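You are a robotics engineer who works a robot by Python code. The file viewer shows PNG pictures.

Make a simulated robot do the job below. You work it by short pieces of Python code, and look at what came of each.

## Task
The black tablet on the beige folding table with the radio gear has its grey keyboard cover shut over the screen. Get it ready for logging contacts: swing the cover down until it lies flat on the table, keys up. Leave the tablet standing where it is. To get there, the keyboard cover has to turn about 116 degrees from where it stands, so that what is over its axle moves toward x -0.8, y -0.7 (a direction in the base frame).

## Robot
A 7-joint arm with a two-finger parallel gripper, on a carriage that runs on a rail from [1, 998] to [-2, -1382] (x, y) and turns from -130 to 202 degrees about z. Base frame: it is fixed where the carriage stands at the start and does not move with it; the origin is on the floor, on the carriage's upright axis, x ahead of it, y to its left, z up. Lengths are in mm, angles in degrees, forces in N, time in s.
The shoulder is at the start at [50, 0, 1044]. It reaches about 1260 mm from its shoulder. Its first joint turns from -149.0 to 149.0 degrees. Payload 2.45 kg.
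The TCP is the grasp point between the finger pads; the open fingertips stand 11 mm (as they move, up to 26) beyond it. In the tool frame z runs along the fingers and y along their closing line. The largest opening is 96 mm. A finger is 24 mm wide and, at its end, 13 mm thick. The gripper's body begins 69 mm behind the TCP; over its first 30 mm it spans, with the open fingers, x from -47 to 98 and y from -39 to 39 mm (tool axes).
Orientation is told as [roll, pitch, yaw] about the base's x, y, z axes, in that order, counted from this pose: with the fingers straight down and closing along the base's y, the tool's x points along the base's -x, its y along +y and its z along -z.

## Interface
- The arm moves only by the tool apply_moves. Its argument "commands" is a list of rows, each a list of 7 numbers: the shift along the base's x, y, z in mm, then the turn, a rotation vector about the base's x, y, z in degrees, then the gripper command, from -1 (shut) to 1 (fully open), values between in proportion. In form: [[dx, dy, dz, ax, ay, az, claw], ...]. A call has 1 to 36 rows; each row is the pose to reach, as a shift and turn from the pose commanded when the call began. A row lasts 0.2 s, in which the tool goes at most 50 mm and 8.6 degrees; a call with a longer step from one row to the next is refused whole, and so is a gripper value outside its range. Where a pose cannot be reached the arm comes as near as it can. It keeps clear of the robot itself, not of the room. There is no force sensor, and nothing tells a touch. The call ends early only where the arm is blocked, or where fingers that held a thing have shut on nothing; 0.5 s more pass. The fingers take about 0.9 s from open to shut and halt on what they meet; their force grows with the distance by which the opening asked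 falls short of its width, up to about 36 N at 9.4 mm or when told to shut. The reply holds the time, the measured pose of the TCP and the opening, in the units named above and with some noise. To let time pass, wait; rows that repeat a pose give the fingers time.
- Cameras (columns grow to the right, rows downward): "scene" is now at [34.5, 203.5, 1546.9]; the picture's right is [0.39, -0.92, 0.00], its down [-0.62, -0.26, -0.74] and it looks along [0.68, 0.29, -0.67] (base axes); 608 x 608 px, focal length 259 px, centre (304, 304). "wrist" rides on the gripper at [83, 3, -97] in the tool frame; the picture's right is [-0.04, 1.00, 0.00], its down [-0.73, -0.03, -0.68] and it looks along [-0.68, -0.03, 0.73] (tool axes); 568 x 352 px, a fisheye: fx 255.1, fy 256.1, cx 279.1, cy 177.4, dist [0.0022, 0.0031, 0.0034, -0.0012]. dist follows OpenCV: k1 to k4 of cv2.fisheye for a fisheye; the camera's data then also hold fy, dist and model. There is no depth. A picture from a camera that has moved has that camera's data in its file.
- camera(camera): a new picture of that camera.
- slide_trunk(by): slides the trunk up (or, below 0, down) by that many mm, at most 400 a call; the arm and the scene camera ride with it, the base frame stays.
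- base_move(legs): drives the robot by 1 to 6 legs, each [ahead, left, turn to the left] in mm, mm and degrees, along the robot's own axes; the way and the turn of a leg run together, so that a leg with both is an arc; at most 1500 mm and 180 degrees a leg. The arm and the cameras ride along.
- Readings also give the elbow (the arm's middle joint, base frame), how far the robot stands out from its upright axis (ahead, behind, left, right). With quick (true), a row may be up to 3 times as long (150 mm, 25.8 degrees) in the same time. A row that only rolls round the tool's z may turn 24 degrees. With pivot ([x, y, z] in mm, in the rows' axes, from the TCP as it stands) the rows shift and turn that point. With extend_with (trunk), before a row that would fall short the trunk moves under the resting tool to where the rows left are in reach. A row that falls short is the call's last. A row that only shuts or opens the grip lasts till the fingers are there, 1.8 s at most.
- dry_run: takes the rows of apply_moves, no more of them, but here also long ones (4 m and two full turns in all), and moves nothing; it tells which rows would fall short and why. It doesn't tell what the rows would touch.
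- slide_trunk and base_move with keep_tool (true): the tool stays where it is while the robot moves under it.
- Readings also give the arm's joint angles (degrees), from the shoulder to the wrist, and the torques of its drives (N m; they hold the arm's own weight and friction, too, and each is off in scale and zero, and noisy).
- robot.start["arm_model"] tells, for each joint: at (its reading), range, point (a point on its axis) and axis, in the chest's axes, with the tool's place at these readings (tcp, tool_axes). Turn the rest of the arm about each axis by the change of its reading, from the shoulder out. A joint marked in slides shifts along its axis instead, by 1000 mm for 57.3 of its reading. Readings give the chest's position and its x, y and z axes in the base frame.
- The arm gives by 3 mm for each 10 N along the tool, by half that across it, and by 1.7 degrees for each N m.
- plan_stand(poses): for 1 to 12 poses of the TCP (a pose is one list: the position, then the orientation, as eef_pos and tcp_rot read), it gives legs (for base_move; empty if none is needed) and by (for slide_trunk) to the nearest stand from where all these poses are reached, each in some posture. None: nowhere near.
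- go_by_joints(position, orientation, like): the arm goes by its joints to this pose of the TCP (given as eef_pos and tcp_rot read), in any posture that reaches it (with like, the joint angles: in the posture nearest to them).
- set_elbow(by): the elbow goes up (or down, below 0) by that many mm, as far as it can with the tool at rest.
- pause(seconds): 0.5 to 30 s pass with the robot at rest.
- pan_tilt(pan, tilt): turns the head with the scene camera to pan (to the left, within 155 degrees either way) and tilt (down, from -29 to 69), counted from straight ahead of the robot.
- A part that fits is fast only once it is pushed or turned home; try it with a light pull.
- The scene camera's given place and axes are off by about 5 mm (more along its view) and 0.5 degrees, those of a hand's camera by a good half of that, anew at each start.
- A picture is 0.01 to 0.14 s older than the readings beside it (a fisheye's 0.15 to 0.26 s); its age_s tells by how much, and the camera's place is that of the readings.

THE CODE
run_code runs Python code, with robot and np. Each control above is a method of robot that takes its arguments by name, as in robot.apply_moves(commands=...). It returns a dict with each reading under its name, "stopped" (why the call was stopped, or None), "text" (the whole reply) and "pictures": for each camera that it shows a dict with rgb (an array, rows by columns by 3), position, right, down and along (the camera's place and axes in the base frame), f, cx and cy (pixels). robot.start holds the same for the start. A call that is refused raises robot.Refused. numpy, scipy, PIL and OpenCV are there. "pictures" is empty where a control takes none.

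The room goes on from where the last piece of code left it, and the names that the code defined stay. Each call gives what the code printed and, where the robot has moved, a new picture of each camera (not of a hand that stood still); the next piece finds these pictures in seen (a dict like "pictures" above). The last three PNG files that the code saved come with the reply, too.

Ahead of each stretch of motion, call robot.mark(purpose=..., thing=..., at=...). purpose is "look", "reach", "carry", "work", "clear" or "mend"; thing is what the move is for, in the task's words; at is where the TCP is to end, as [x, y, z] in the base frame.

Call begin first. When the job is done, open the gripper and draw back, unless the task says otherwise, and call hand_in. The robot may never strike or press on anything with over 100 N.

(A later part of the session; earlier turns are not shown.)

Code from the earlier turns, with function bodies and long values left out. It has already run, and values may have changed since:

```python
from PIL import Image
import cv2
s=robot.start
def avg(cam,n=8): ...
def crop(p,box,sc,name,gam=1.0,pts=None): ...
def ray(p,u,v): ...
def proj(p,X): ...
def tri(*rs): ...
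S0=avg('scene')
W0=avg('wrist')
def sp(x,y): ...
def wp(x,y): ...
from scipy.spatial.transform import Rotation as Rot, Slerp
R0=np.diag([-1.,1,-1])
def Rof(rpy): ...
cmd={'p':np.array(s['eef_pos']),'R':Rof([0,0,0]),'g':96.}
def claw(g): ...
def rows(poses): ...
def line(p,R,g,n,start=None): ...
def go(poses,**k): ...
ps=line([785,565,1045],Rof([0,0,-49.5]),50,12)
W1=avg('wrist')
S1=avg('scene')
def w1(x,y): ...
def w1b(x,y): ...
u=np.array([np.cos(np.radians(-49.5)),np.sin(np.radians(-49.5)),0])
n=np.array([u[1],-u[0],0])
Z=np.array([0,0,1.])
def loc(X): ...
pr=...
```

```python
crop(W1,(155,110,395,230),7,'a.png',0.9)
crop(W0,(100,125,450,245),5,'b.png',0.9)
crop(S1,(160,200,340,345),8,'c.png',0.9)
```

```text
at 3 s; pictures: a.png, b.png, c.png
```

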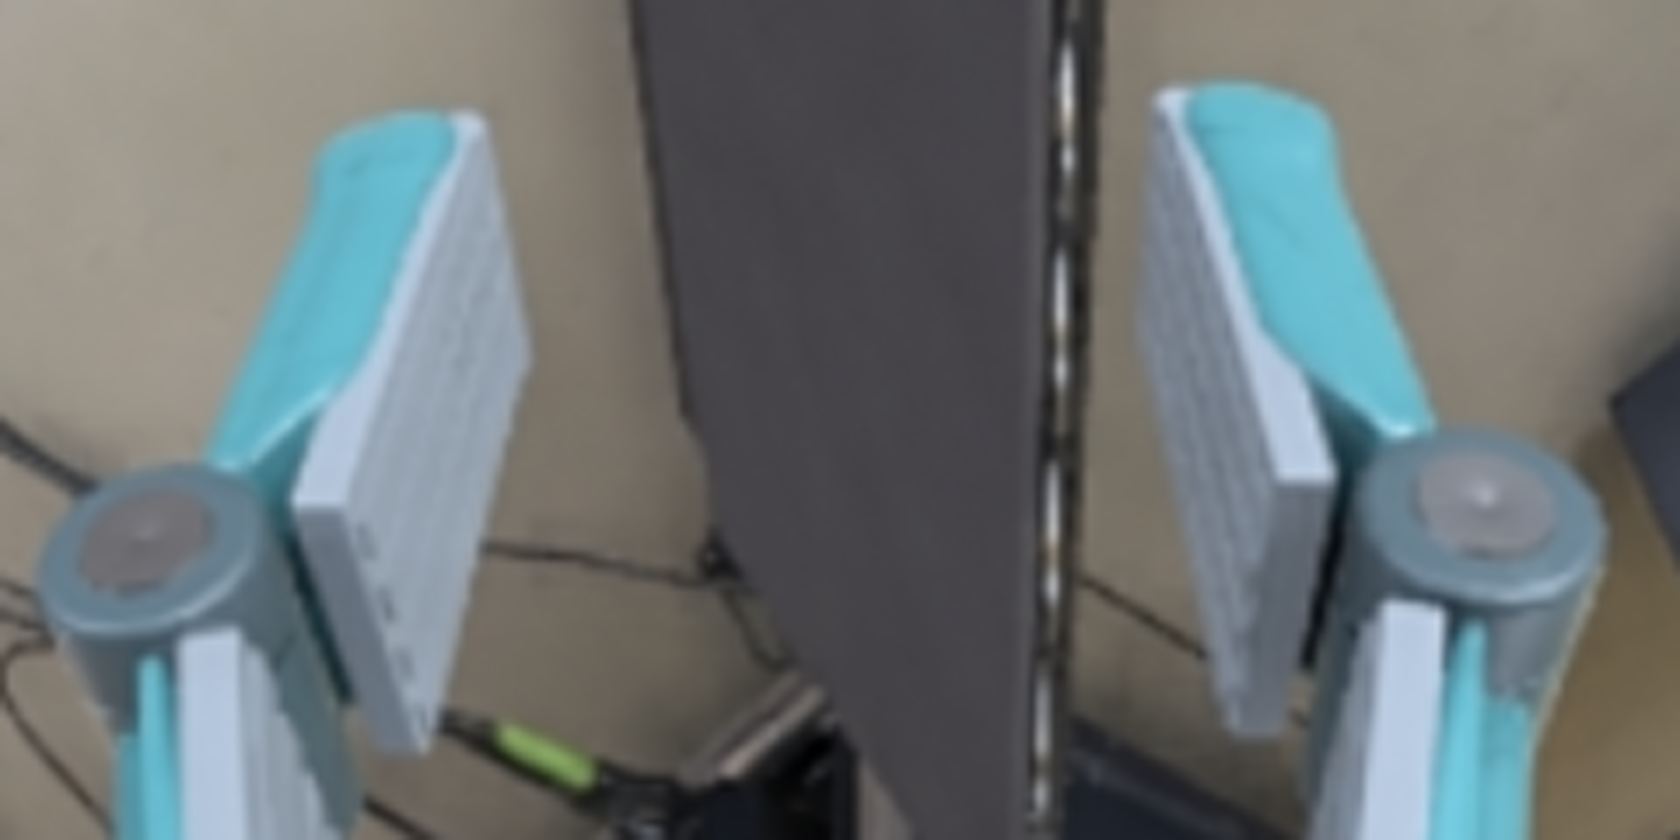

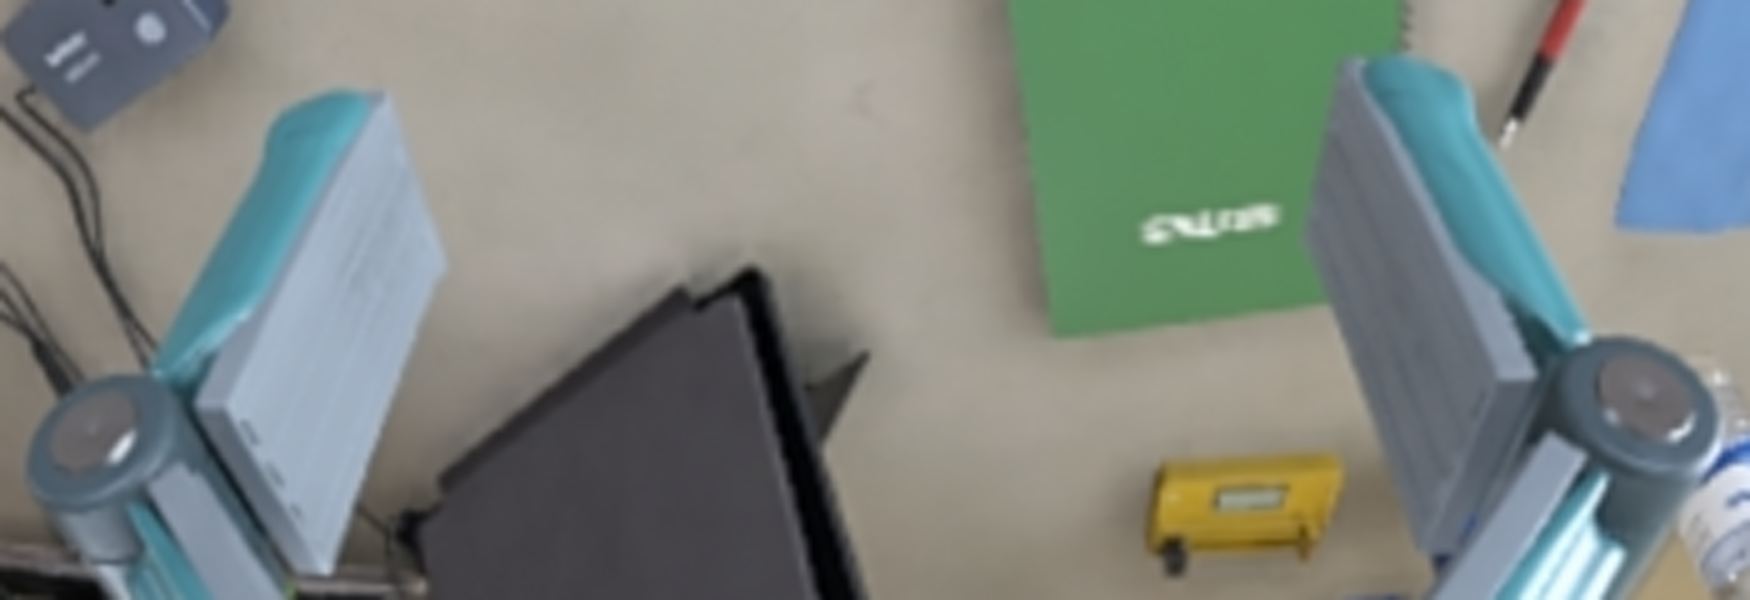

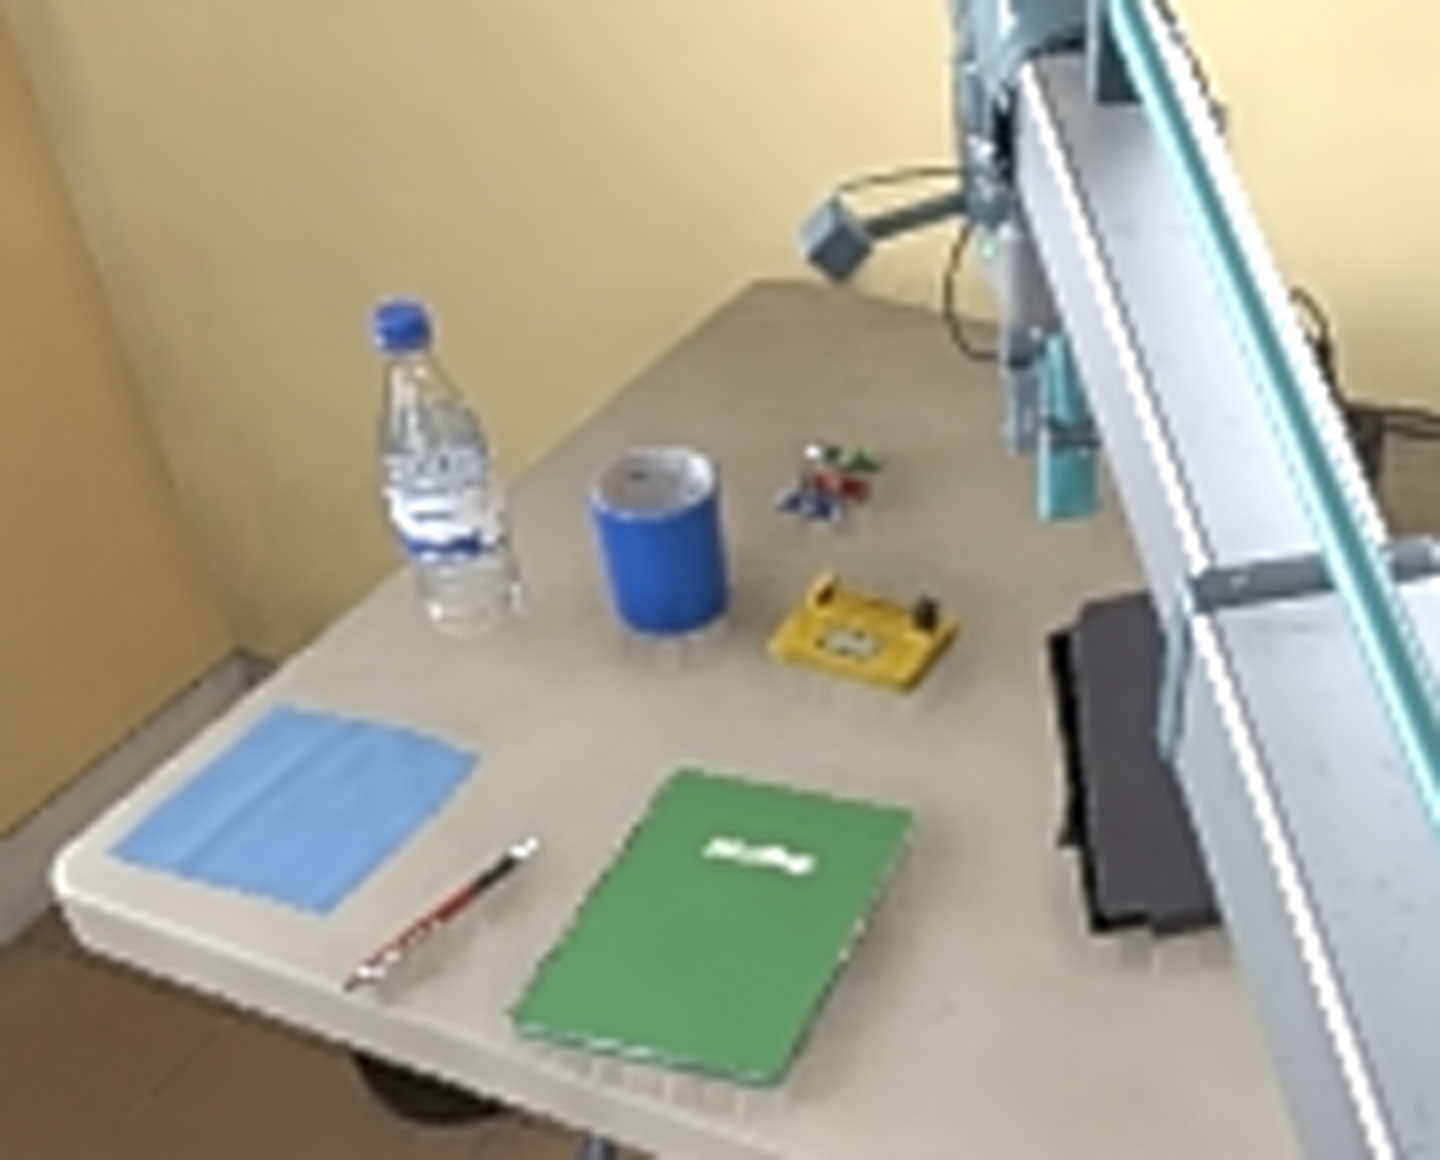

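```python
from scipy.optimize import least_squares
def zc(x0,y0,sc): return lambda x,y:(x0+(x+.5)/sc-.5,y0+(y+.5)/sc-.5)
f3=zc(0,0,3); s8=zc(160,200,8); s4=zc(160,200,4); a7=zc(155,110,7); b5=zc(100,125,5)
mount=np.array([82.6,3.4,-97.4])
def Rc(p): return np.array([p['right'],p['down'],p['along']]).T
Rm=Rot.from_matrix([Rof([0,-0.03,0.03]).T@Rc(W0),Rof([0,0.08,-49.45]).T@Rc(W1)]).mean().as_matrix()
def adj(p,e):
    q=dict(p);R=Rc(p);q['position']=p['position']+R@e[:3];R=R@Rot.from_rotvec(e[3:],degrees=True).as_matrix()
    q['right'],q['down'],q['along']=R.T;return q
WT=dict(W0);WT['position']=mount;WT['right'],WT['down'],WT['along']=Rm.T
obs={k:{'W0':a,'W1':b} for k,(a,b) in pr.items() if k not in('kickjoin',)}
obs['kick']['S']=sp(150,608);obs['hL']['S']=sp(293,745);obs['hR']['S']=sp(815,628);obs['BR']['S']=sp(880,567);obs['BLouter']['S']=sp(220,717);obs['TLinner']['S']=sp(175,245);obs['tabBL']['S']=sp(200,742)
obs['btn']={'W0':b5(151,28),'W1':f3(332,333),'S':s4(706,630)}
obs['disp']={'W0':f3(368,366),'W1':f3(303,329),'S':s4(709,652)}
obs['ylcd']={'W0':b5(1251,497),'W1':f3(1308,32),'S':s8(848,641)}
obs['ydot']={'W0':b5(1173,497),'W1':f3(1249,73)}
obs['nb1']={'W0':b5(1055,338),'S':s8(917,812)}
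obs['nb2']={'W0':f3(900,326),'S':s8(777,1078)}
obs['logo']={'W0':b5(1211,223),'S':s8(759,855)}
obs['c1']={'W0':f3(1469,352),'S':s8(108,852)}
obs['c2']={'W0':f3(1321,349),'S':s8(327,914)}
obs['c3']={'W0':b5(1615,228),'S':s8(482,756)}
obs['c4']={'W0':f3(1408,501),'S':s8(281,704)}
obs['red']={'W0':f3(225,663),'S':s4(1163,528)}
obs['knob']={'W0':f3(843,803),'W1':f3(1247,467),'S':sp(405,130)}
obs['usbr']={'W0':f3(1118,756),'W1':f3(1530,148),'S':s8(835,484)}
obs['foot1']={'W0':f3(1050,135),'S':(235,392)}
obs['foot2']={'W0':f3(206,243),'S':(509,509)}
cams={'W0':W0,'W1':W1,'S':S0}
fing=[(95.9,[b5(385,90),b5(446,266),b5(222,409),b5(331,574)],[b5(1343,60),b5(1305,238),b5(1497,380),b5(1424,552)]),
      (50.1,[a7(484,113),a7(533,360),a7(341,506),a7(428,752)],[a7(1154,92),a7(1137,335),a7(1279,483),a7(1231,733)])]
def BA():
    keys=list(obs); X0=[tri(*[ray(cams[c],*uv) for c,uv in obs[k].items()])[0] for k in keys]; nf=len(fing)
    def res(x):
        ew,es=x[:6],x[6:12];L,hw,dg=x[12:15];tz=x[15:15+nf];X=x[15+nf:].reshape(-1,3)
        C={c:adj(p,es if c[0]=='S' else ew) for c,p in cams.items()}
        r=[ew[:3]/2.5,ew[3:]/0.3,es[:3]/5,es[3:]/0.5,[(hw-12)/1.0,dg/0.5,(tz[0]-11)/1]]
        for k,Xk in zip(keys,X):
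            for c,uv in obs[k].items(): r.append((proj(C[c],Xk)-uv)/0.5)
        T=adj(WT,ew)
        for (g,l,rr),t in zip(fing,tz):
            for sg,pts in((-1,l),(1,rr)):
                for (xx,zz),uv in zip([(hw,t),(-hw,t),(hw,t-L),(-hw,t-L)],pts):
                    if uv is not None: r.append((proj(T,[xx,sg*(g+dg)/2,zz])-uv)/0.5)
        zs=np.array([X[keys.index(k)][2] for k in['c1','c2','c3','c4','kick']]);r.append((zs-zs.mean())/1.5)
        return np.concatenate(r)
    o=least_squares(res,np.r_[np.zeros(12),40,12,0,[11]+[22]*(nf-1),np.ravel(X0)],loss='soft_l1')
    print(o.x[:15+nf],np.sqrt(np.mean(o.fun**2)))
    Xs=dict(zip(keys,o.x[15+nf:].reshape(-1,3)))
    for k in keys: print(k,Xs[k],loc(Xs[k]))
    return o.x[:6],o.x[6:12],Xs
ew,es,Xs=BA()
```

```text
[ 2.52 -1.3   7.38  0.4   0.35 -0.09  0.74 -1.64 -9.11 -0.04  0.42 -0.35
 42.64 11.4   0.94 10.75 23.96] 1.0788880451612468
kick [814.72 581.87 746.24] [  86.66 -997.41  746.24]
hL [765.31 500.07 751.47] [ 116.77 -906.72  751.47]
BLouter [755.86 524.54 768.23] [  92.03 -915.42  768.23]
TLinner [816.85 570.17 921.02] [  96.94 -991.43  921.02]
TLouter [815.37 566.91 923.19] [  98.46 -988.19  923.19]
tabTLback [815.3  586.24 900.08] [   83.72 -1000.69   900.08]
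tabTLfront [808.97 581.46 903.8 ] [  83.24 -992.77  903.8 ]
tabBL [754.7  533.82 750.47] [  84.22 -920.57  750.47]
hR [900.15 344.44 753.17] [ 322.69 -908.18  753.17]
BR [923.8  327.86 769.44] [ 350.65 -915.39  769.44]
btn [605.87 305.93 767.08] [ 160.85 -659.39  767.08]
disp [584.92 295.88 766.48] [ 154.89 -636.93  766.48]
ylcd [929.09 778.76 754.02] [   11.22 -1212.25   754.02]
ydot [922.32 734.99 755.99] [   40.11 -1178.67   755.99]
nb1 [799.27 664.46 756.53] [   13.82 -1039.3    756.53]
nb2 [592.72 636.54 755.59] [ -99.08 -864.11  755.59]
logo [727.89 725.47 762.78] [  -78.92 -1024.64   762.78]
c1 [ 595.26 1075.05  746.55] [ -430.88 -1150.83   746.55]
c2 [604.65 928.64 746.5 ] [ -313.45 -1062.88   746.5 ]
c3 [750.67 934.1  746.4 ] [ -222.78 -1177.47   746.4 ]
c4 [ 741.86 1080.39  746.49] [ -339.74 -1265.78   746.49]
red [904.94 -82.09 770.73] [ 650.14 -634.81  770.73]
knob [1106.3   586.75  783.31] [  272.32 -1222.3    783.31]
usbr [1102.88  888.25  743.18] [   40.83 -1415.51   743.18]
foot1 [638.28 913.75  25.64] [ -280.29 -1078.79    25.64]
foot2 [ 649.91 -624.67   -7.63] [897.09 -88.51  -7.63]
at 3 s; pictures: none, as the robot has not moved
```

```python
# fingers alone: depth from the known opening
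for e in (np.zeros(6),ew):
    T=adj(WT,e)
    for g,l,rr in fing:
        for a,b in zip(l,rr):
            o1,d1=ray(T,*a);o2,d2=ray(T,*b)
            print(g,tri((o1+[0,g/2,0],d1),(o2-[0,g/2,0],d2)))
    print()
C={c:adj(p,es if c[0]=='S' else ew) for c,p in cams.items()}
for k in obs: print(k,{c:(proj(C[c],Xs[k])-uv).round(1).tolist() for c,uv in obs[k].items()})
```

```text
95.9 (array([14.94, -3.39,  3.89]), [0.2, 0.2])
95.9 (array([-8.98, -3.31,  4.02]), [0.1, 0.1])
95.9 (array([ 16.44,  -3.35, -39.87]), [0.1, 0.1])
95.9 (array([ -6.12,  -2.76, -39.54]), [0.1, 0.1])
50.1 (array([15.17, -3.39, 16.75]), [0.2, 0.2])
50.1 (array([-8.58, -3.4 , 17.14]), [0.2, 0.2])
50.1 (array([ 19.02,  -2.74, -29.82]), [0.1, 0.1])
50.1 (array([ -2.98,  -2.87, -28.92]), [0.0, 0.0])

95.9 (array([11.44, -0.19, 10.72]), [0.1, 0.1])
95.9 (array([-12.48,   0.02,  11.01]), [0.2, 0.2])
95.9 (array([ 12.63,  -0.26, -33.06]), [0.0, 0.0])
95.9 (array([ -9.92,   0.42, -32.58]), [0.0, 0.0])
50.1 (array([11.76, -0.22, 23.58]), [0.1, 0.1])
50.1 (array([-11.99,  -0.11,  24.13]), [0.3, 0.3])
50.1 (array([ 15.29,   0.25, -23.03]), [0.1, 0.1])
50.1 (array([ -6.71,   0.23, -21.98]), [0.0, 0.0])

kick {'W0': [0.5, 0.2], 'W1': [-0.2, 0.2], 'S': [-0.1, 0.3]}
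hL {'W0': [0.0, 0.2], 'W1': [-0.0, -0.1], 'S': [0.3, 0.2]}
BLouter {'W0': [-0.2, -0.1], 'W1': [0.1, -0.2], 'S': [0.3, -0.4]}
TLinner {'W0': [-0.2, -0.1], 'W1': [0.0, 0.0], 'S': [-0.3, -0.1]}
TLouter {'W0': [0.1, -0.0], 'W1': [-0.0, 0.0]}
tabTLback {'W0': [0.1, -0.0], 'W1': [-0.0, 0.0]}
tabTLfront {'W0': [0.1, -0.0], 'W1': [-0.0, 0.0]}
tabBL {'W0': [0.1, -0.0], 'W1': [-0.0, 0.1], 'S': [-0.1, -0.0]}
hR {'W0': [0.2, -0.3], 'W1': [-0.0, 0.3], 'S': [-0.1, -0.1]}
BR {'W0': [-0.1, 0.0], 'W1': [0.1, -0.0], 'S': [-0.1, 0.1]}
btn {'W0': [-0.1, -0.1], 'W1': [0.0, -0.0], 'S': [0.0, -0.2]}
disp {'W0': [0.1, -0.2], 'W1': [-0.0, 0.0], 'S': [0.2, -0.3]}
ylcd {'W0': [0.3, 0.1], 'W1': [-0.0, -0.0], 'S': [0.5, 0.2]}
ydot {'W0': [0.4, 0.0], 'W1': [-0.2, 0.1]}
nb1 {'W0': [0.0, 0.0], 'S': [-0.0, 0.1]}
nb2 {'W0': [-0.0, 0.1], 'S': [-0.2, 0.2]}
logo {'W0': [0.0, -0.1], 'S': [0.1, -0.2]}
c1 {'W0': [-0.1, 0.1], 'S': [-0.2, 0.3]}
c2 {'W0': [0.0, 0.1], 'S': [-0.0, 0.2]}
c3 {'W0': [-0.1, 0.0], 'S': [-0.2, -0.0]}
c4 {'W0': [-0.3, 0.0], 'S': [-0.9, -0.1]}
red {'W0': [-0.0, -0.2], 'S': [0.0, -0.2]}
knob {'W0': [-0.4, 0.8], 'W1': [0.1, -0.6], 'S': [0.8, 0.2]}
usbr {'W0': [-0.5, -0.3], 'W1': [0.3, -0.2], 'S': [0.2, -0.3]}
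foot1 {'W0': [0.2, -0.2], 'S': [0.3, -0.1]}
foot2 {'W0': [-0.0, 0.5], 'S': [-0.2, 0.3]}
at 3 s; pictures: none, as the robot has not moved
```

```python
def glob(a,b,z): return a*u+b*n+z*Z
def projN(p,X):
    d=X-p['position']; x,y,z=d@p['right'],d@p['down'],d@p['along']
    if p.get('model')=='fisheye':
        r=np.hypot(x,y); t=np.arctan2(r,z); k=p['dist']
        td=t*(1+k[0]*t**2+k[1]*t**4+k[2]*t**6+k[3]*t**8)
        return p['cx']+p['f']*td*x/r,p['cy']+p['fy']*td*y/r
    return p['cx']+p['f']*x/z,p['cy']+p['f']*y/z
def ortho(p,z):
    U,N=np.meshgrid(np.arange(-20,460,.6),np.arange(-1050,-570,.6))
    X=U[...,None]*u+N[...,None]*n+z*Z
    a,b=projN(p,X)
    im=cv2.remap(np.asarray(p['rgb'],np.float32),a.astype(np.float32),b.astype(np.float32),cv2.INTER_CUBIC)
    im=np.clip(im,0,255).astype(np.uint8)
    cv2.rectangle(im,(int((94+20)/.6),int((-909+1050)/.6)),(int((351+20)/.6),int((-718+1050)/.6)),(255,0,0),1)
    return im
Image.fromarray(np.hstack([ortho(C['W1'],747),ortho(C['S'],747)])).save('a.png')
Rv=Rof([0,0,-49.5])
ax=np.cross(Z,n)
def Rphi(phi): return Rot.from_rotvec(ax*phi,degrees=True).as_matrix()@Rv
print(robot.dry_run(commands=rows([(glob(222,-986,975),Rv,22),(glob(222,-986,935),Rv,22),(glob(222,-900,945),Rphi(5),22),(glob(222,-780,900),Rphi(25),22),(glob(222,-725,785),Rphi(40),22),(glob(222,-690,900),Rphi(30),22)]))['text'])
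```

```text
every row is in reach
at 3 s; pictures: scene, wrist, a.png
```

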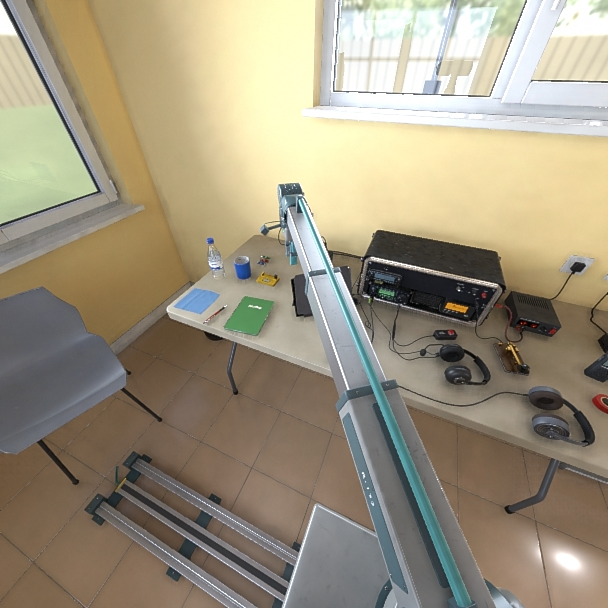

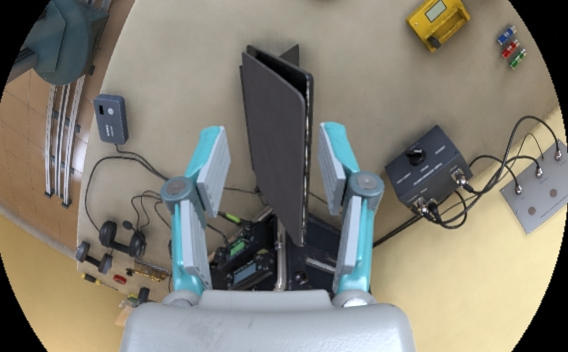

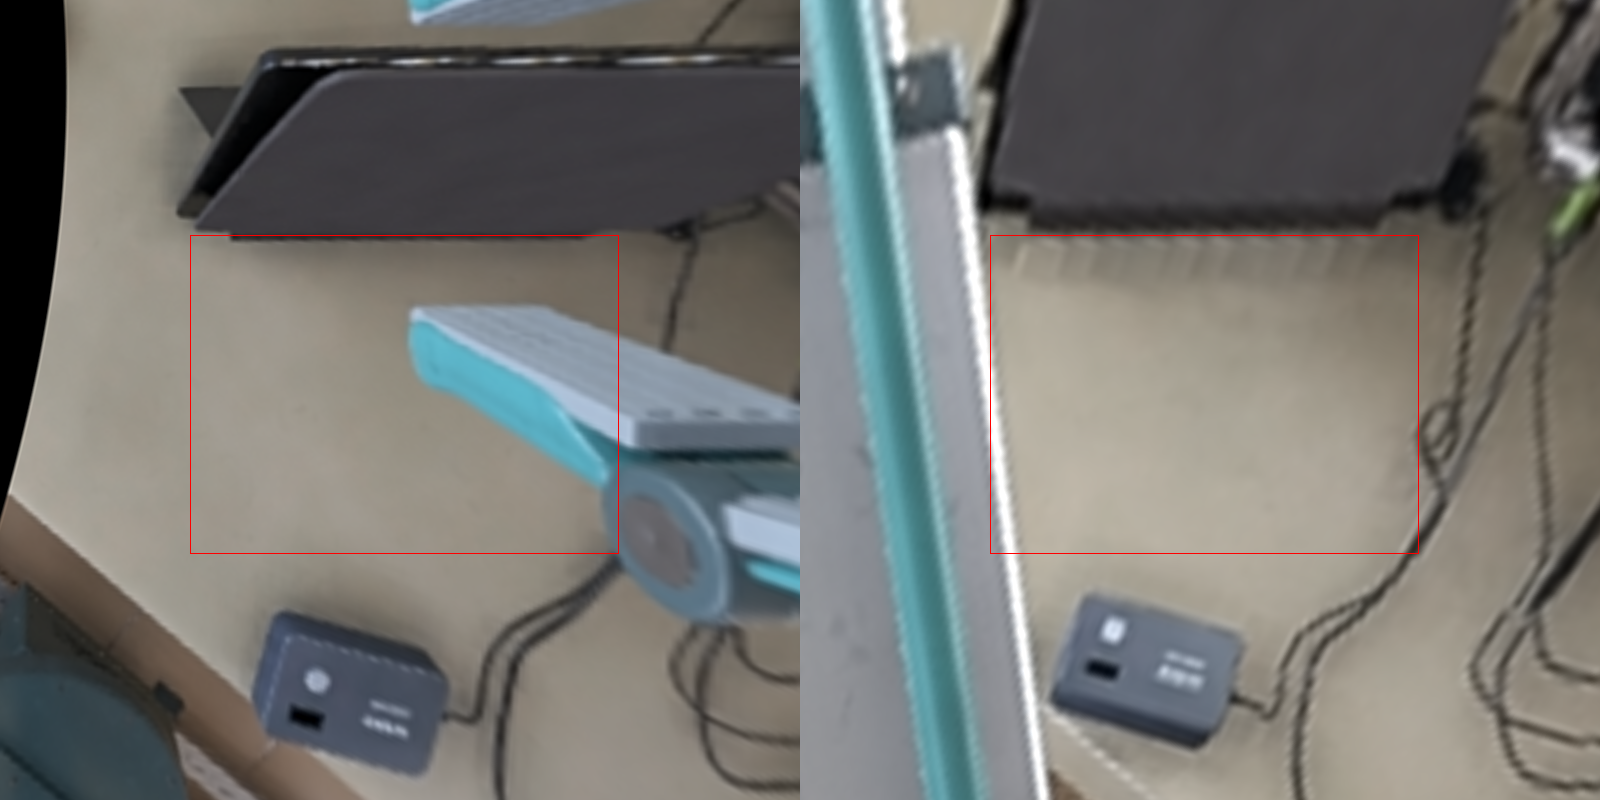

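```python
cmd['p']=np.array([785.7,565.0,1043.8])
def toolpose(W):
    R=Rc(W)@Rm.T; return W['position']-R@mount,R
robot.mark(purpose='reach',thing='keyboard cover',at=glob(222,-985.5,935).round().tolist())
r=go(line(glob(222,-985.5,966),Rv,22,8))
W2=avg('wrist');print(loc(toolpose(W2)[0]))
A=adj(W2,ew)
pts=[proj(A,glob(a,b,z)) for a in (160,190,222,260,300,345) for b,z in((-988.2,923.2),(-991.4,921),(-992.8,903.8),(-1000.7,900))]
crop(W2,(190,0,370,250),5,'a.png',0.7,pts)
```

```text
clock: 5.0
eef_pos: [892.4, 470.7, 965.8]
tcp_rot: [-0.1, -0.1, -49.4]
opening: 22.8
joint angles: [-29.2, 98.2, 15.3, 14.3, -0.2, -98.4, 78.6]
joint torques: [0.06, 40.74, 7.27, 5.66, 0.02, 0.25, -0.21]
elbow: [807.6, 423.0, 1169.0]
joints allow a turn about the tool's z of: [90.0, -250.0]
trunk travel left (down, up): [-549.0, 161.0]
robot x, y, heading: [4.0, 3.2, -0.2]
stands out: [944.0, 218.0, 1208.0, 1592.0]
chest position: [0.1, 0.2, 1042.4]
chest axes: [[1.0, 0.0, -0.0001], [0.0, 1.0, 0.0], [0.0001, 0.0, 1.0]]
head pan, tilt: [22.8, 42.4]
[ 221.79 -986.03  966.65]
at 5 s; pictures: scene, wrist, a.png
```

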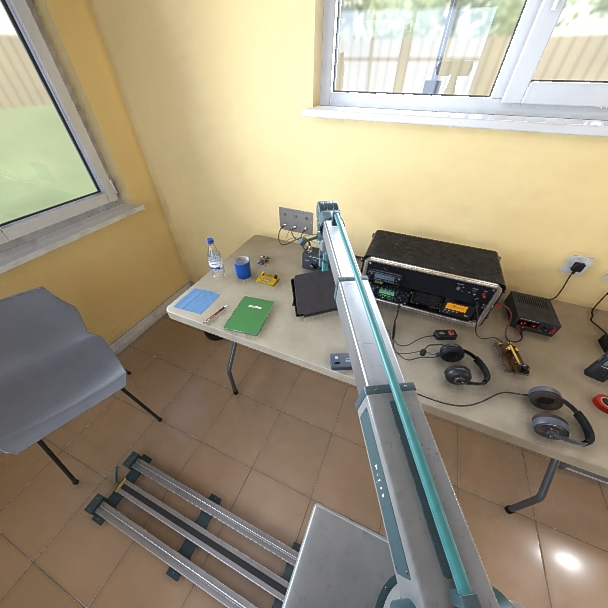

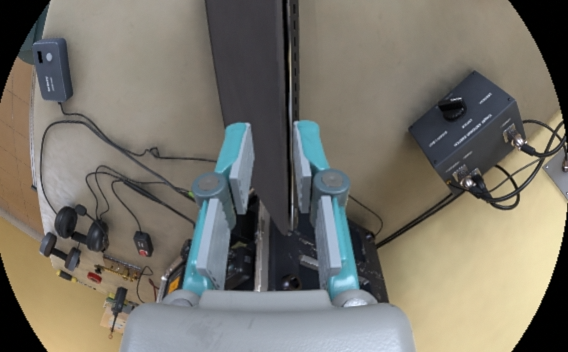

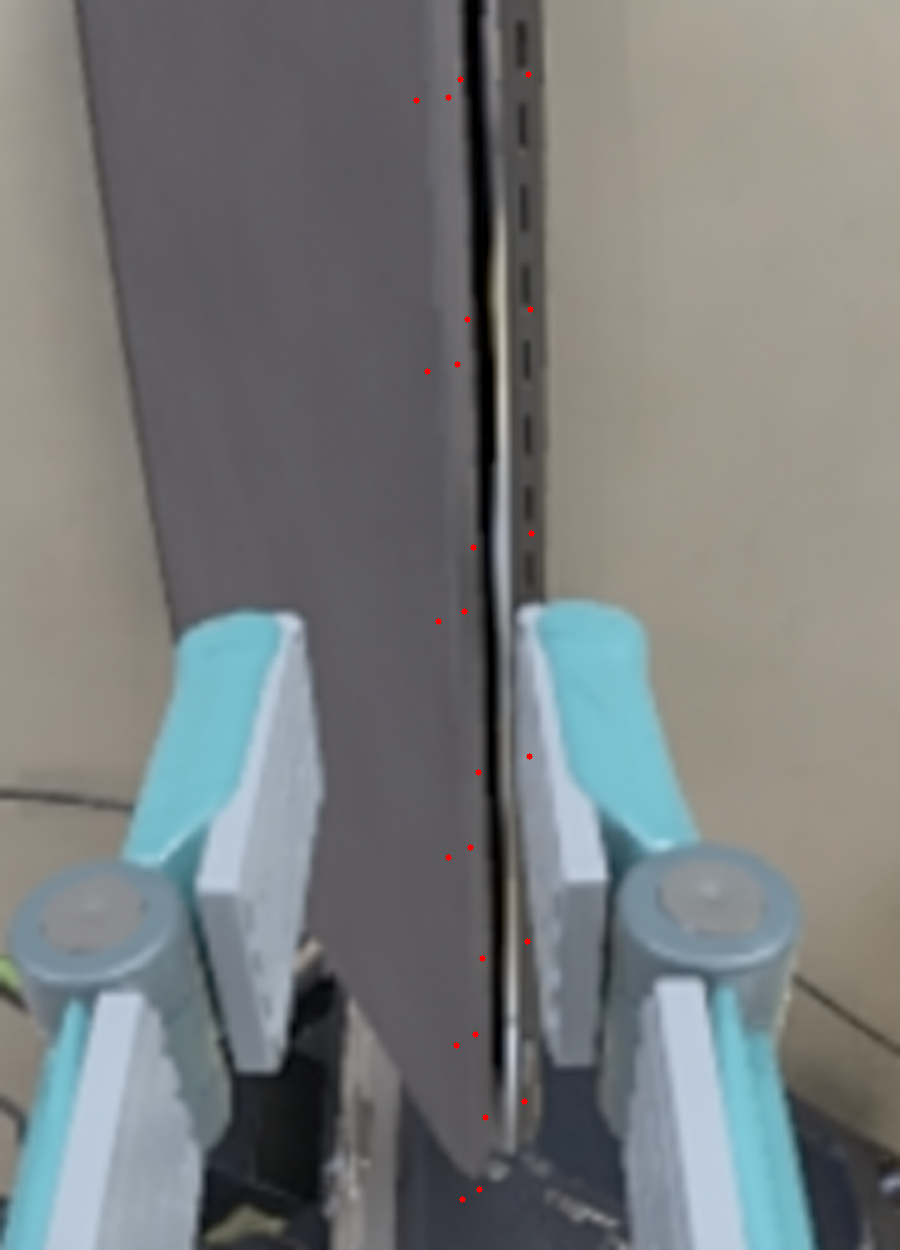

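```python
from scipy.ndimage import map_coordinates
def edgepts(p,X0,X1,sign,N=12,w=4,ch=None):
    g=np.asarray(p['rgb'],float).mean(2) if ch is None else np.asarray(p['rgb'],float)@np.array(ch);out=[]
    for t in np.linspace(0,1,N):
        X=X0+(X1-X0)*t;a=proj(p,X);d=proj(p,X+(X1-X0)*.01)-a;d/=np.linalg.norm(d);nn=np.array([d[1],-d[0]])
        ss=np.arange(-w,w+.01,.1);q=a+ss[:,None]*nn
        v=map_coordinates(g,[q[:,1],q[:,0]],order=3);gr=np.gradient(v)*sign
        out.append(q[np.argmax(gr)])
    return out
C['W2']=A
E={'W2':edgepts(A,glob(156,-993,921),glob(305,-994,921),-1,w=3),
   'W1':edgepts(C['W1'],glob(112,-992,921),glob(320,-993,921),-1,w=1.5),
   'W0':edgepts(C['W0'],glob(135,-992,921),glob(255,-993,921),1,w=3),
   'S':edgepts(C['S'],glob(270,-992,921),glob(335,-993,921),1,w=2,N=8)}
def fitline(E,x0):
    def res(x):
        r=[]
        for c,qs in E.items():
            P0=glob(222,x[0],x[1]);d=u+n*np.tan(np.radians(x[2]))
            for q in qs:
                o,dd=ray(C[c],*q);m=np.cross(P0-o,d);m/=np.linalg.norm(m);r.append(m@dd*255)
        return np.array(r)
    o=least_squares(res,x0,loss='soft_l1',f_scale=.3);print(o.x,o.fun);return o.x
fitline(E,[-993,921,0])
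crop(W2,(260,195,320,255),14,'a.png',0.6)
crop(W2,(260,0,320,60),14,'b.png',0.6)
crop(W0,(175,170,285,300),8,'c.png',0.6,E['W0'])
```

```text
[-993.36  919.73   -0.63] [-0.43 -0.87 -0.47 -0.45  0.15 -0.53 -0.14  0.05 -0.27 -0.1   0.27  0.53
  0.6   1.32  0.63  0.83  1.32  1.41  1.08  1.54  1.5   1.16 -0.58 -0.63
 -0.28 -0.07  0.14  0.05 -0.03 -0.02 -0.1   0.01  0.12 -0.07 -0.25  0.15
 -0.27 -0.08 -0.38 -0.1   0.09 -0.2  -0.11  0.27]
at 5 s; pictures: a.png, b.png, c.png
```

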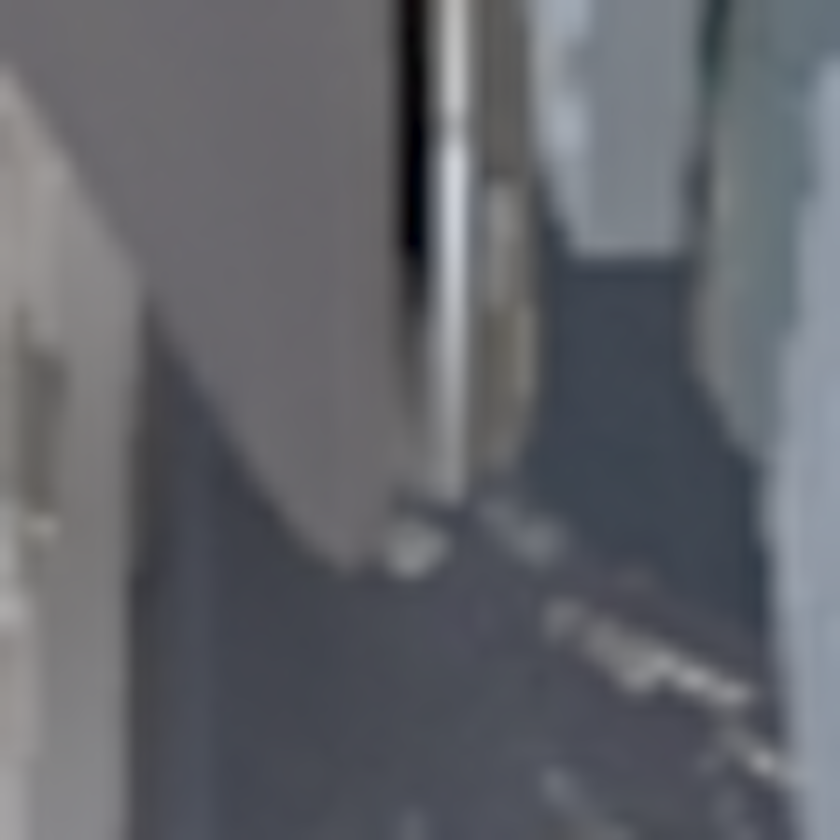

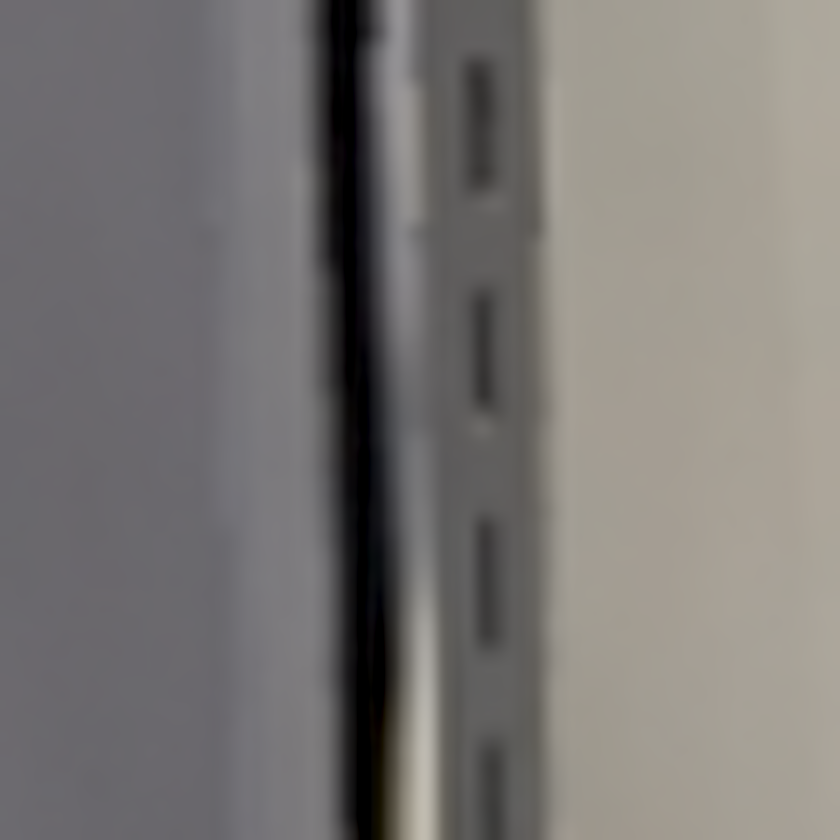

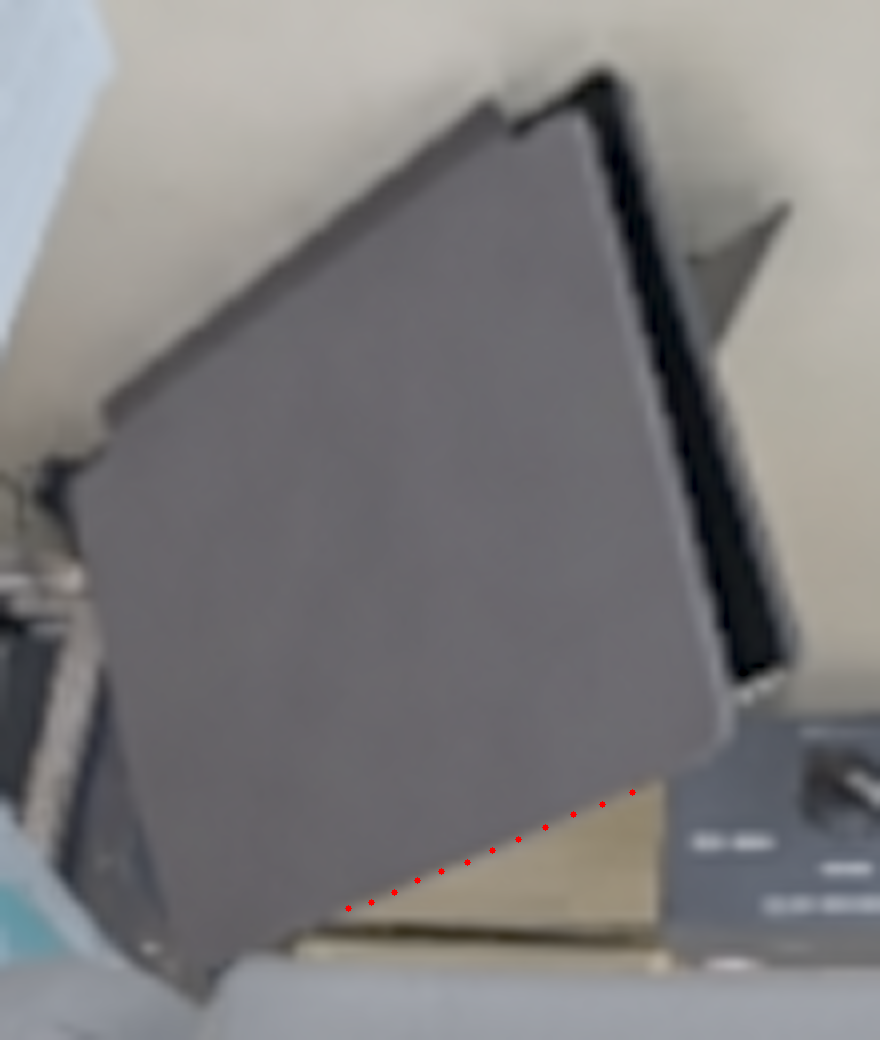

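```python
T=adj(WT,ew);z5=zc(190,0,5)
for q in (z5(303,612),z5(517,604)):
    o,d=ray(T,*q);print('tip',o+d*(11.6-o[0])/d[0])
H=glob(222,-910.5,750)
az=-49.0
u=np.array([np.cos(np.radians(az)),np.sin(np.radians(az)),0]); n=np.array([u[1],-u[0],0]); ax=np.cross(Z,n); Rv=Rof([0,0,az])
def loc(X): return np.array([(X-H)@u,(X-H)@n,X[2]])
def glob(a,b,z): return np.array([H[0],H[1],0])+a*u+b*n+z*Z
RAD=189.
def fork(th,phi,d,ye=9.3,g=22):
    R=Rphi(phi);t=np.radians(th);Eg=H+RAD*(np.sin(t)*n+np.cos(t)*Z)
    return (Eg-ye*R[:,1]-(26-d)*R[:,2],R,g)
p0=fork(-25.4,0,12,ye=5.0);print(loc(cmd['p']),loc(p0[0]))
robot.mark(purpose='reach',thing='keyboard cover',at=p0[0].round().tolist())
r=go(line(*p0,5))
W3=avg('wrist',4);print(loc(toolpose(W3)[0]))
ps=[fork(-25.4,0,12,ye=7),fork(-25.4,0,12)]+[fork(t,0,d) for t,d in((-24.6,12),(-23.6,12),(-22.3,12),(-20.7,12.3),(-18.8,13),(-17,14),(-16,14.5))]
robot.mark(purpose='work',thing='keyboard cover',at=fork(85,40,15)[0].round().tolist())
r=go(ps)
W4=avg('wrist',4);S4=avg('scene',4);print(loc(toolpose(W4)[0]))
crop(W3,(190,0,370,290),4,'a.png',0.7)
crop(W4,(190,0,400,290),4,'b.png',0.7)
crop(S4,(280,235,380,325),9,'c.png',0.7)
```

```text
tip [ 11.6  -11.41  26.46]
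tip [11.6  11.2  26.54]
[  0.65 -75.   966.  ] [  0.   -76.07 934.73]
clock: 6.3
eef_pos: [894.3, 473.7, 935.7]
tcp_rot: [-0.3, -0.1, -48.9]
opening: 22.8
joint angles: [-29.3, 96.4, 15.2, 14.3, -0.2, -96.6, 78.2]
joint torques: [-1.03, 40.32, 5.89, 4.04, -0.07, 0.09, -0.09]
elbow: [807.0, 423.5, 1139.4]
joints allow a turn about the tool's z of: [90.0, -250.0]
trunk travel left (down, up): [-549.0, 161.0]
robot x, y, heading: [4.0, 3.2, -0.2]
stands out: [944.0, 219.0, 1208.0, 1592.0]
chest position: [0.0, 0.2, 1042.4]
chest axes: [[1.0, 0.0, 0.0], [0.0, 1.0, 0.0], [0.0, 0.0, 1.0]]
head pan, tilt: [22.8, 42.4]
[ -0.24 -75.12 935.34]
clock: 8.5
eef_pos: [869.9, 450.1, 944.8]
tcp_rot: [-0.3, -0.1, -48.9]
opening: 22.8
joint angles: [-28.8, 97.2, 14.3, 13.3, -0.2, -97.3, 77.7]
joint torques: [0.05, 40.93, 6.66, 5.36, -0.11, 0.07, -0.16]
elbow: [780.8, 401.0, 1147.3]
joints allow a turn about the tool's z of: [90.0, -250.0]
trunk travel left (down, up): [-549.0, 161.0]
robot x, y, heading: [4.0, 3.2, -0.2]
stands out: [919.0, 218.0, 1208.0, 1592.0]
chest position: [0.0, 0.2, 1042.3]
chest axes: [[1.0, 0.0, 0.0], [0.0, 1.0, 0.0], [0.0, 0.0, 1.0]]
head pan, tilt: [22.8, 42.4]
[  0.2  -42.27 944.27]
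at 9 s; pictures: scene, wrist, a.png, b.png, c.png
```

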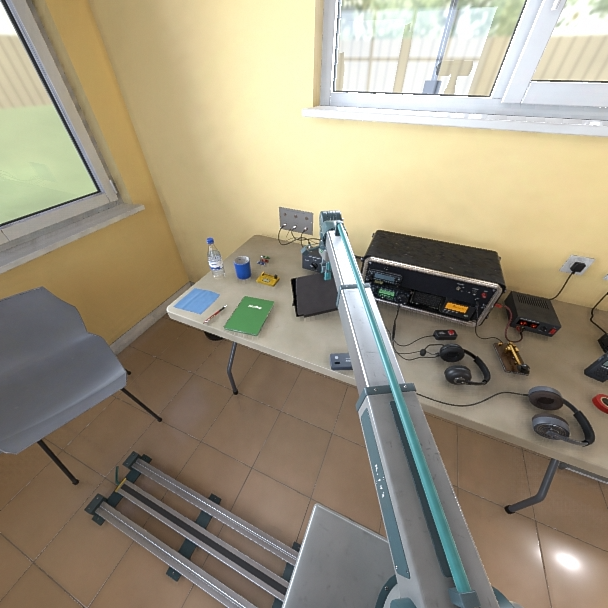

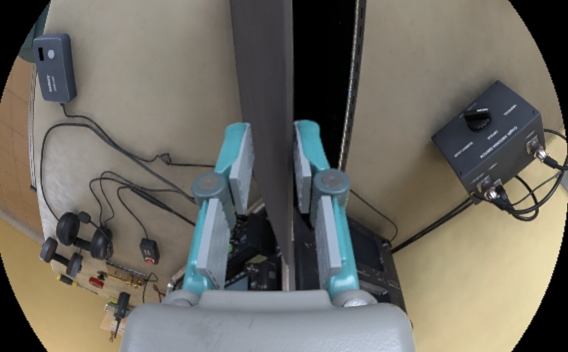

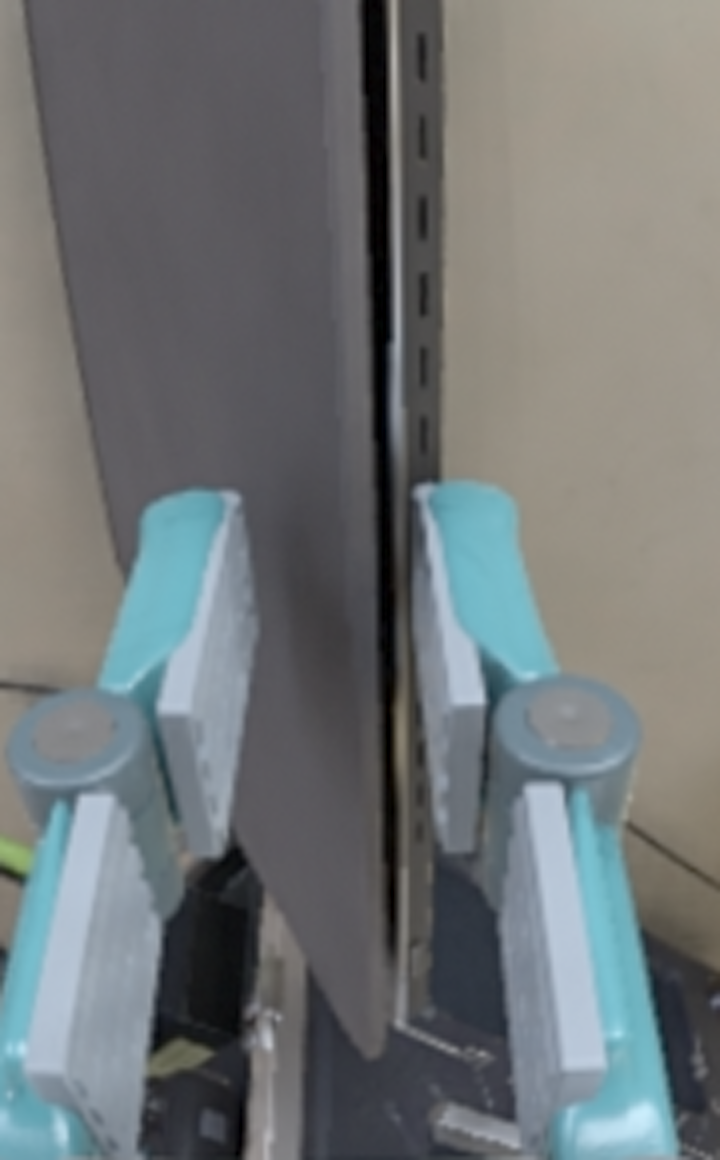

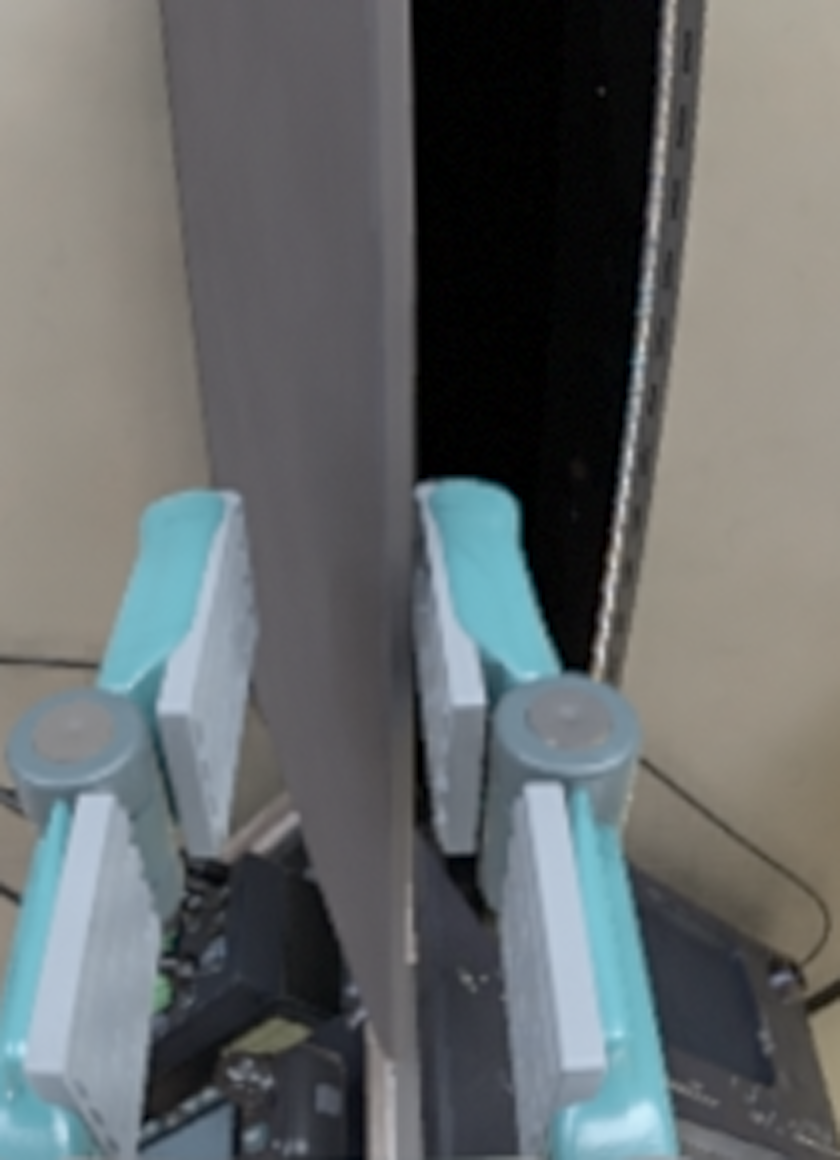

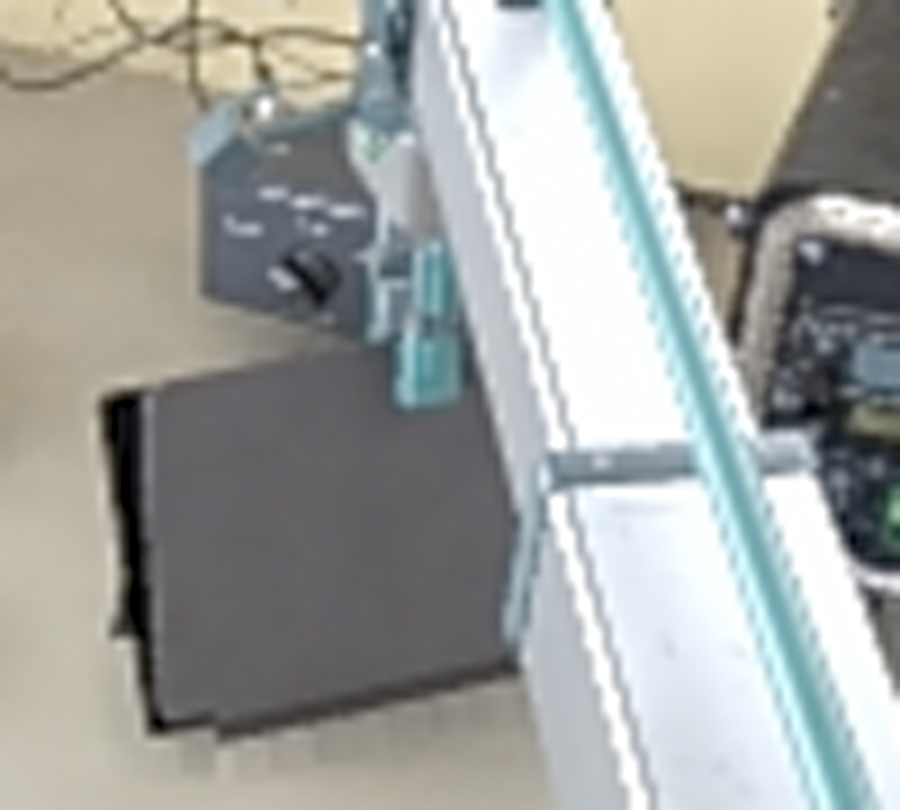

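```python
from scipy.interpolate import PchipInterpolator as PI
fphi=PI([-16,0,30,62,87],[0,4,20,35,42]);fd=PI([-16,0,30,62,87],[14.5,20,20,18,12]);fy=PI([-16,-6,30,87],[9.3,9.3,-9.3,-9.5])
N=22;ps=[]
for i in range(1,N+1):
    t=i/N;t=t*t*(3-2*t);th=-16+78*t
    ps.append(fork(th,float(fphi(th)),float(fd(th)),float(fy(th))))
print(robot.dry_run(commands=rows(ps))['text'])
robot.mark(purpose='work',thing='keyboard cover',at=fork(86,42,8,-9.5)[0].round().tolist())
r=go(ps)
W5=avg('wrist',6);S5=avg('scene',4);print(loc(toolpose(W5)[0]),loc(cmd['p']))
crop(W5,(170,0,420,290),4,'a.png',0.7)
crop(S5,(265,245,385,375),8,'c.png',0.7)
```

```text
every row is in reach
clock: 13.4
eef_pos: [712.8, 315.5, 852.0]
tcp_rot: [35.1, 0.2, -48.8]
opening: 22.8
joint angles: [-22.2, 88.7, 4.9, 4.0, 13.2, -55.9, 66.9]
joint torques: [-0.2, 28.15, -1.27, -0.45, 0.25, 0.86, -0.15]
elbow: [526.3, 197.1, 1033.5]
joints allow a turn about the tool's z of: [100.0, -240.0]
trunk travel left (down, up): [-549.0, 161.0]
robot x, y, heading: [4.0, 3.2, -0.2]
stands out: [747.0, 219.0, 1208.0, 1592.0]
chest position: [0.0, 0.2, 1042.3]
chest axes: [[1.0, 0.0, 0.0], [0.0, 1.0, 0.0], [0.0, 0.0, 1.0]]
head pan, tilt: [22.8, 42.4]
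[ -0.58 164.51 851.78] [ -0.   163.71 850.71]
at 13 s; pictures: scene, wrist, a.png, c.png
```

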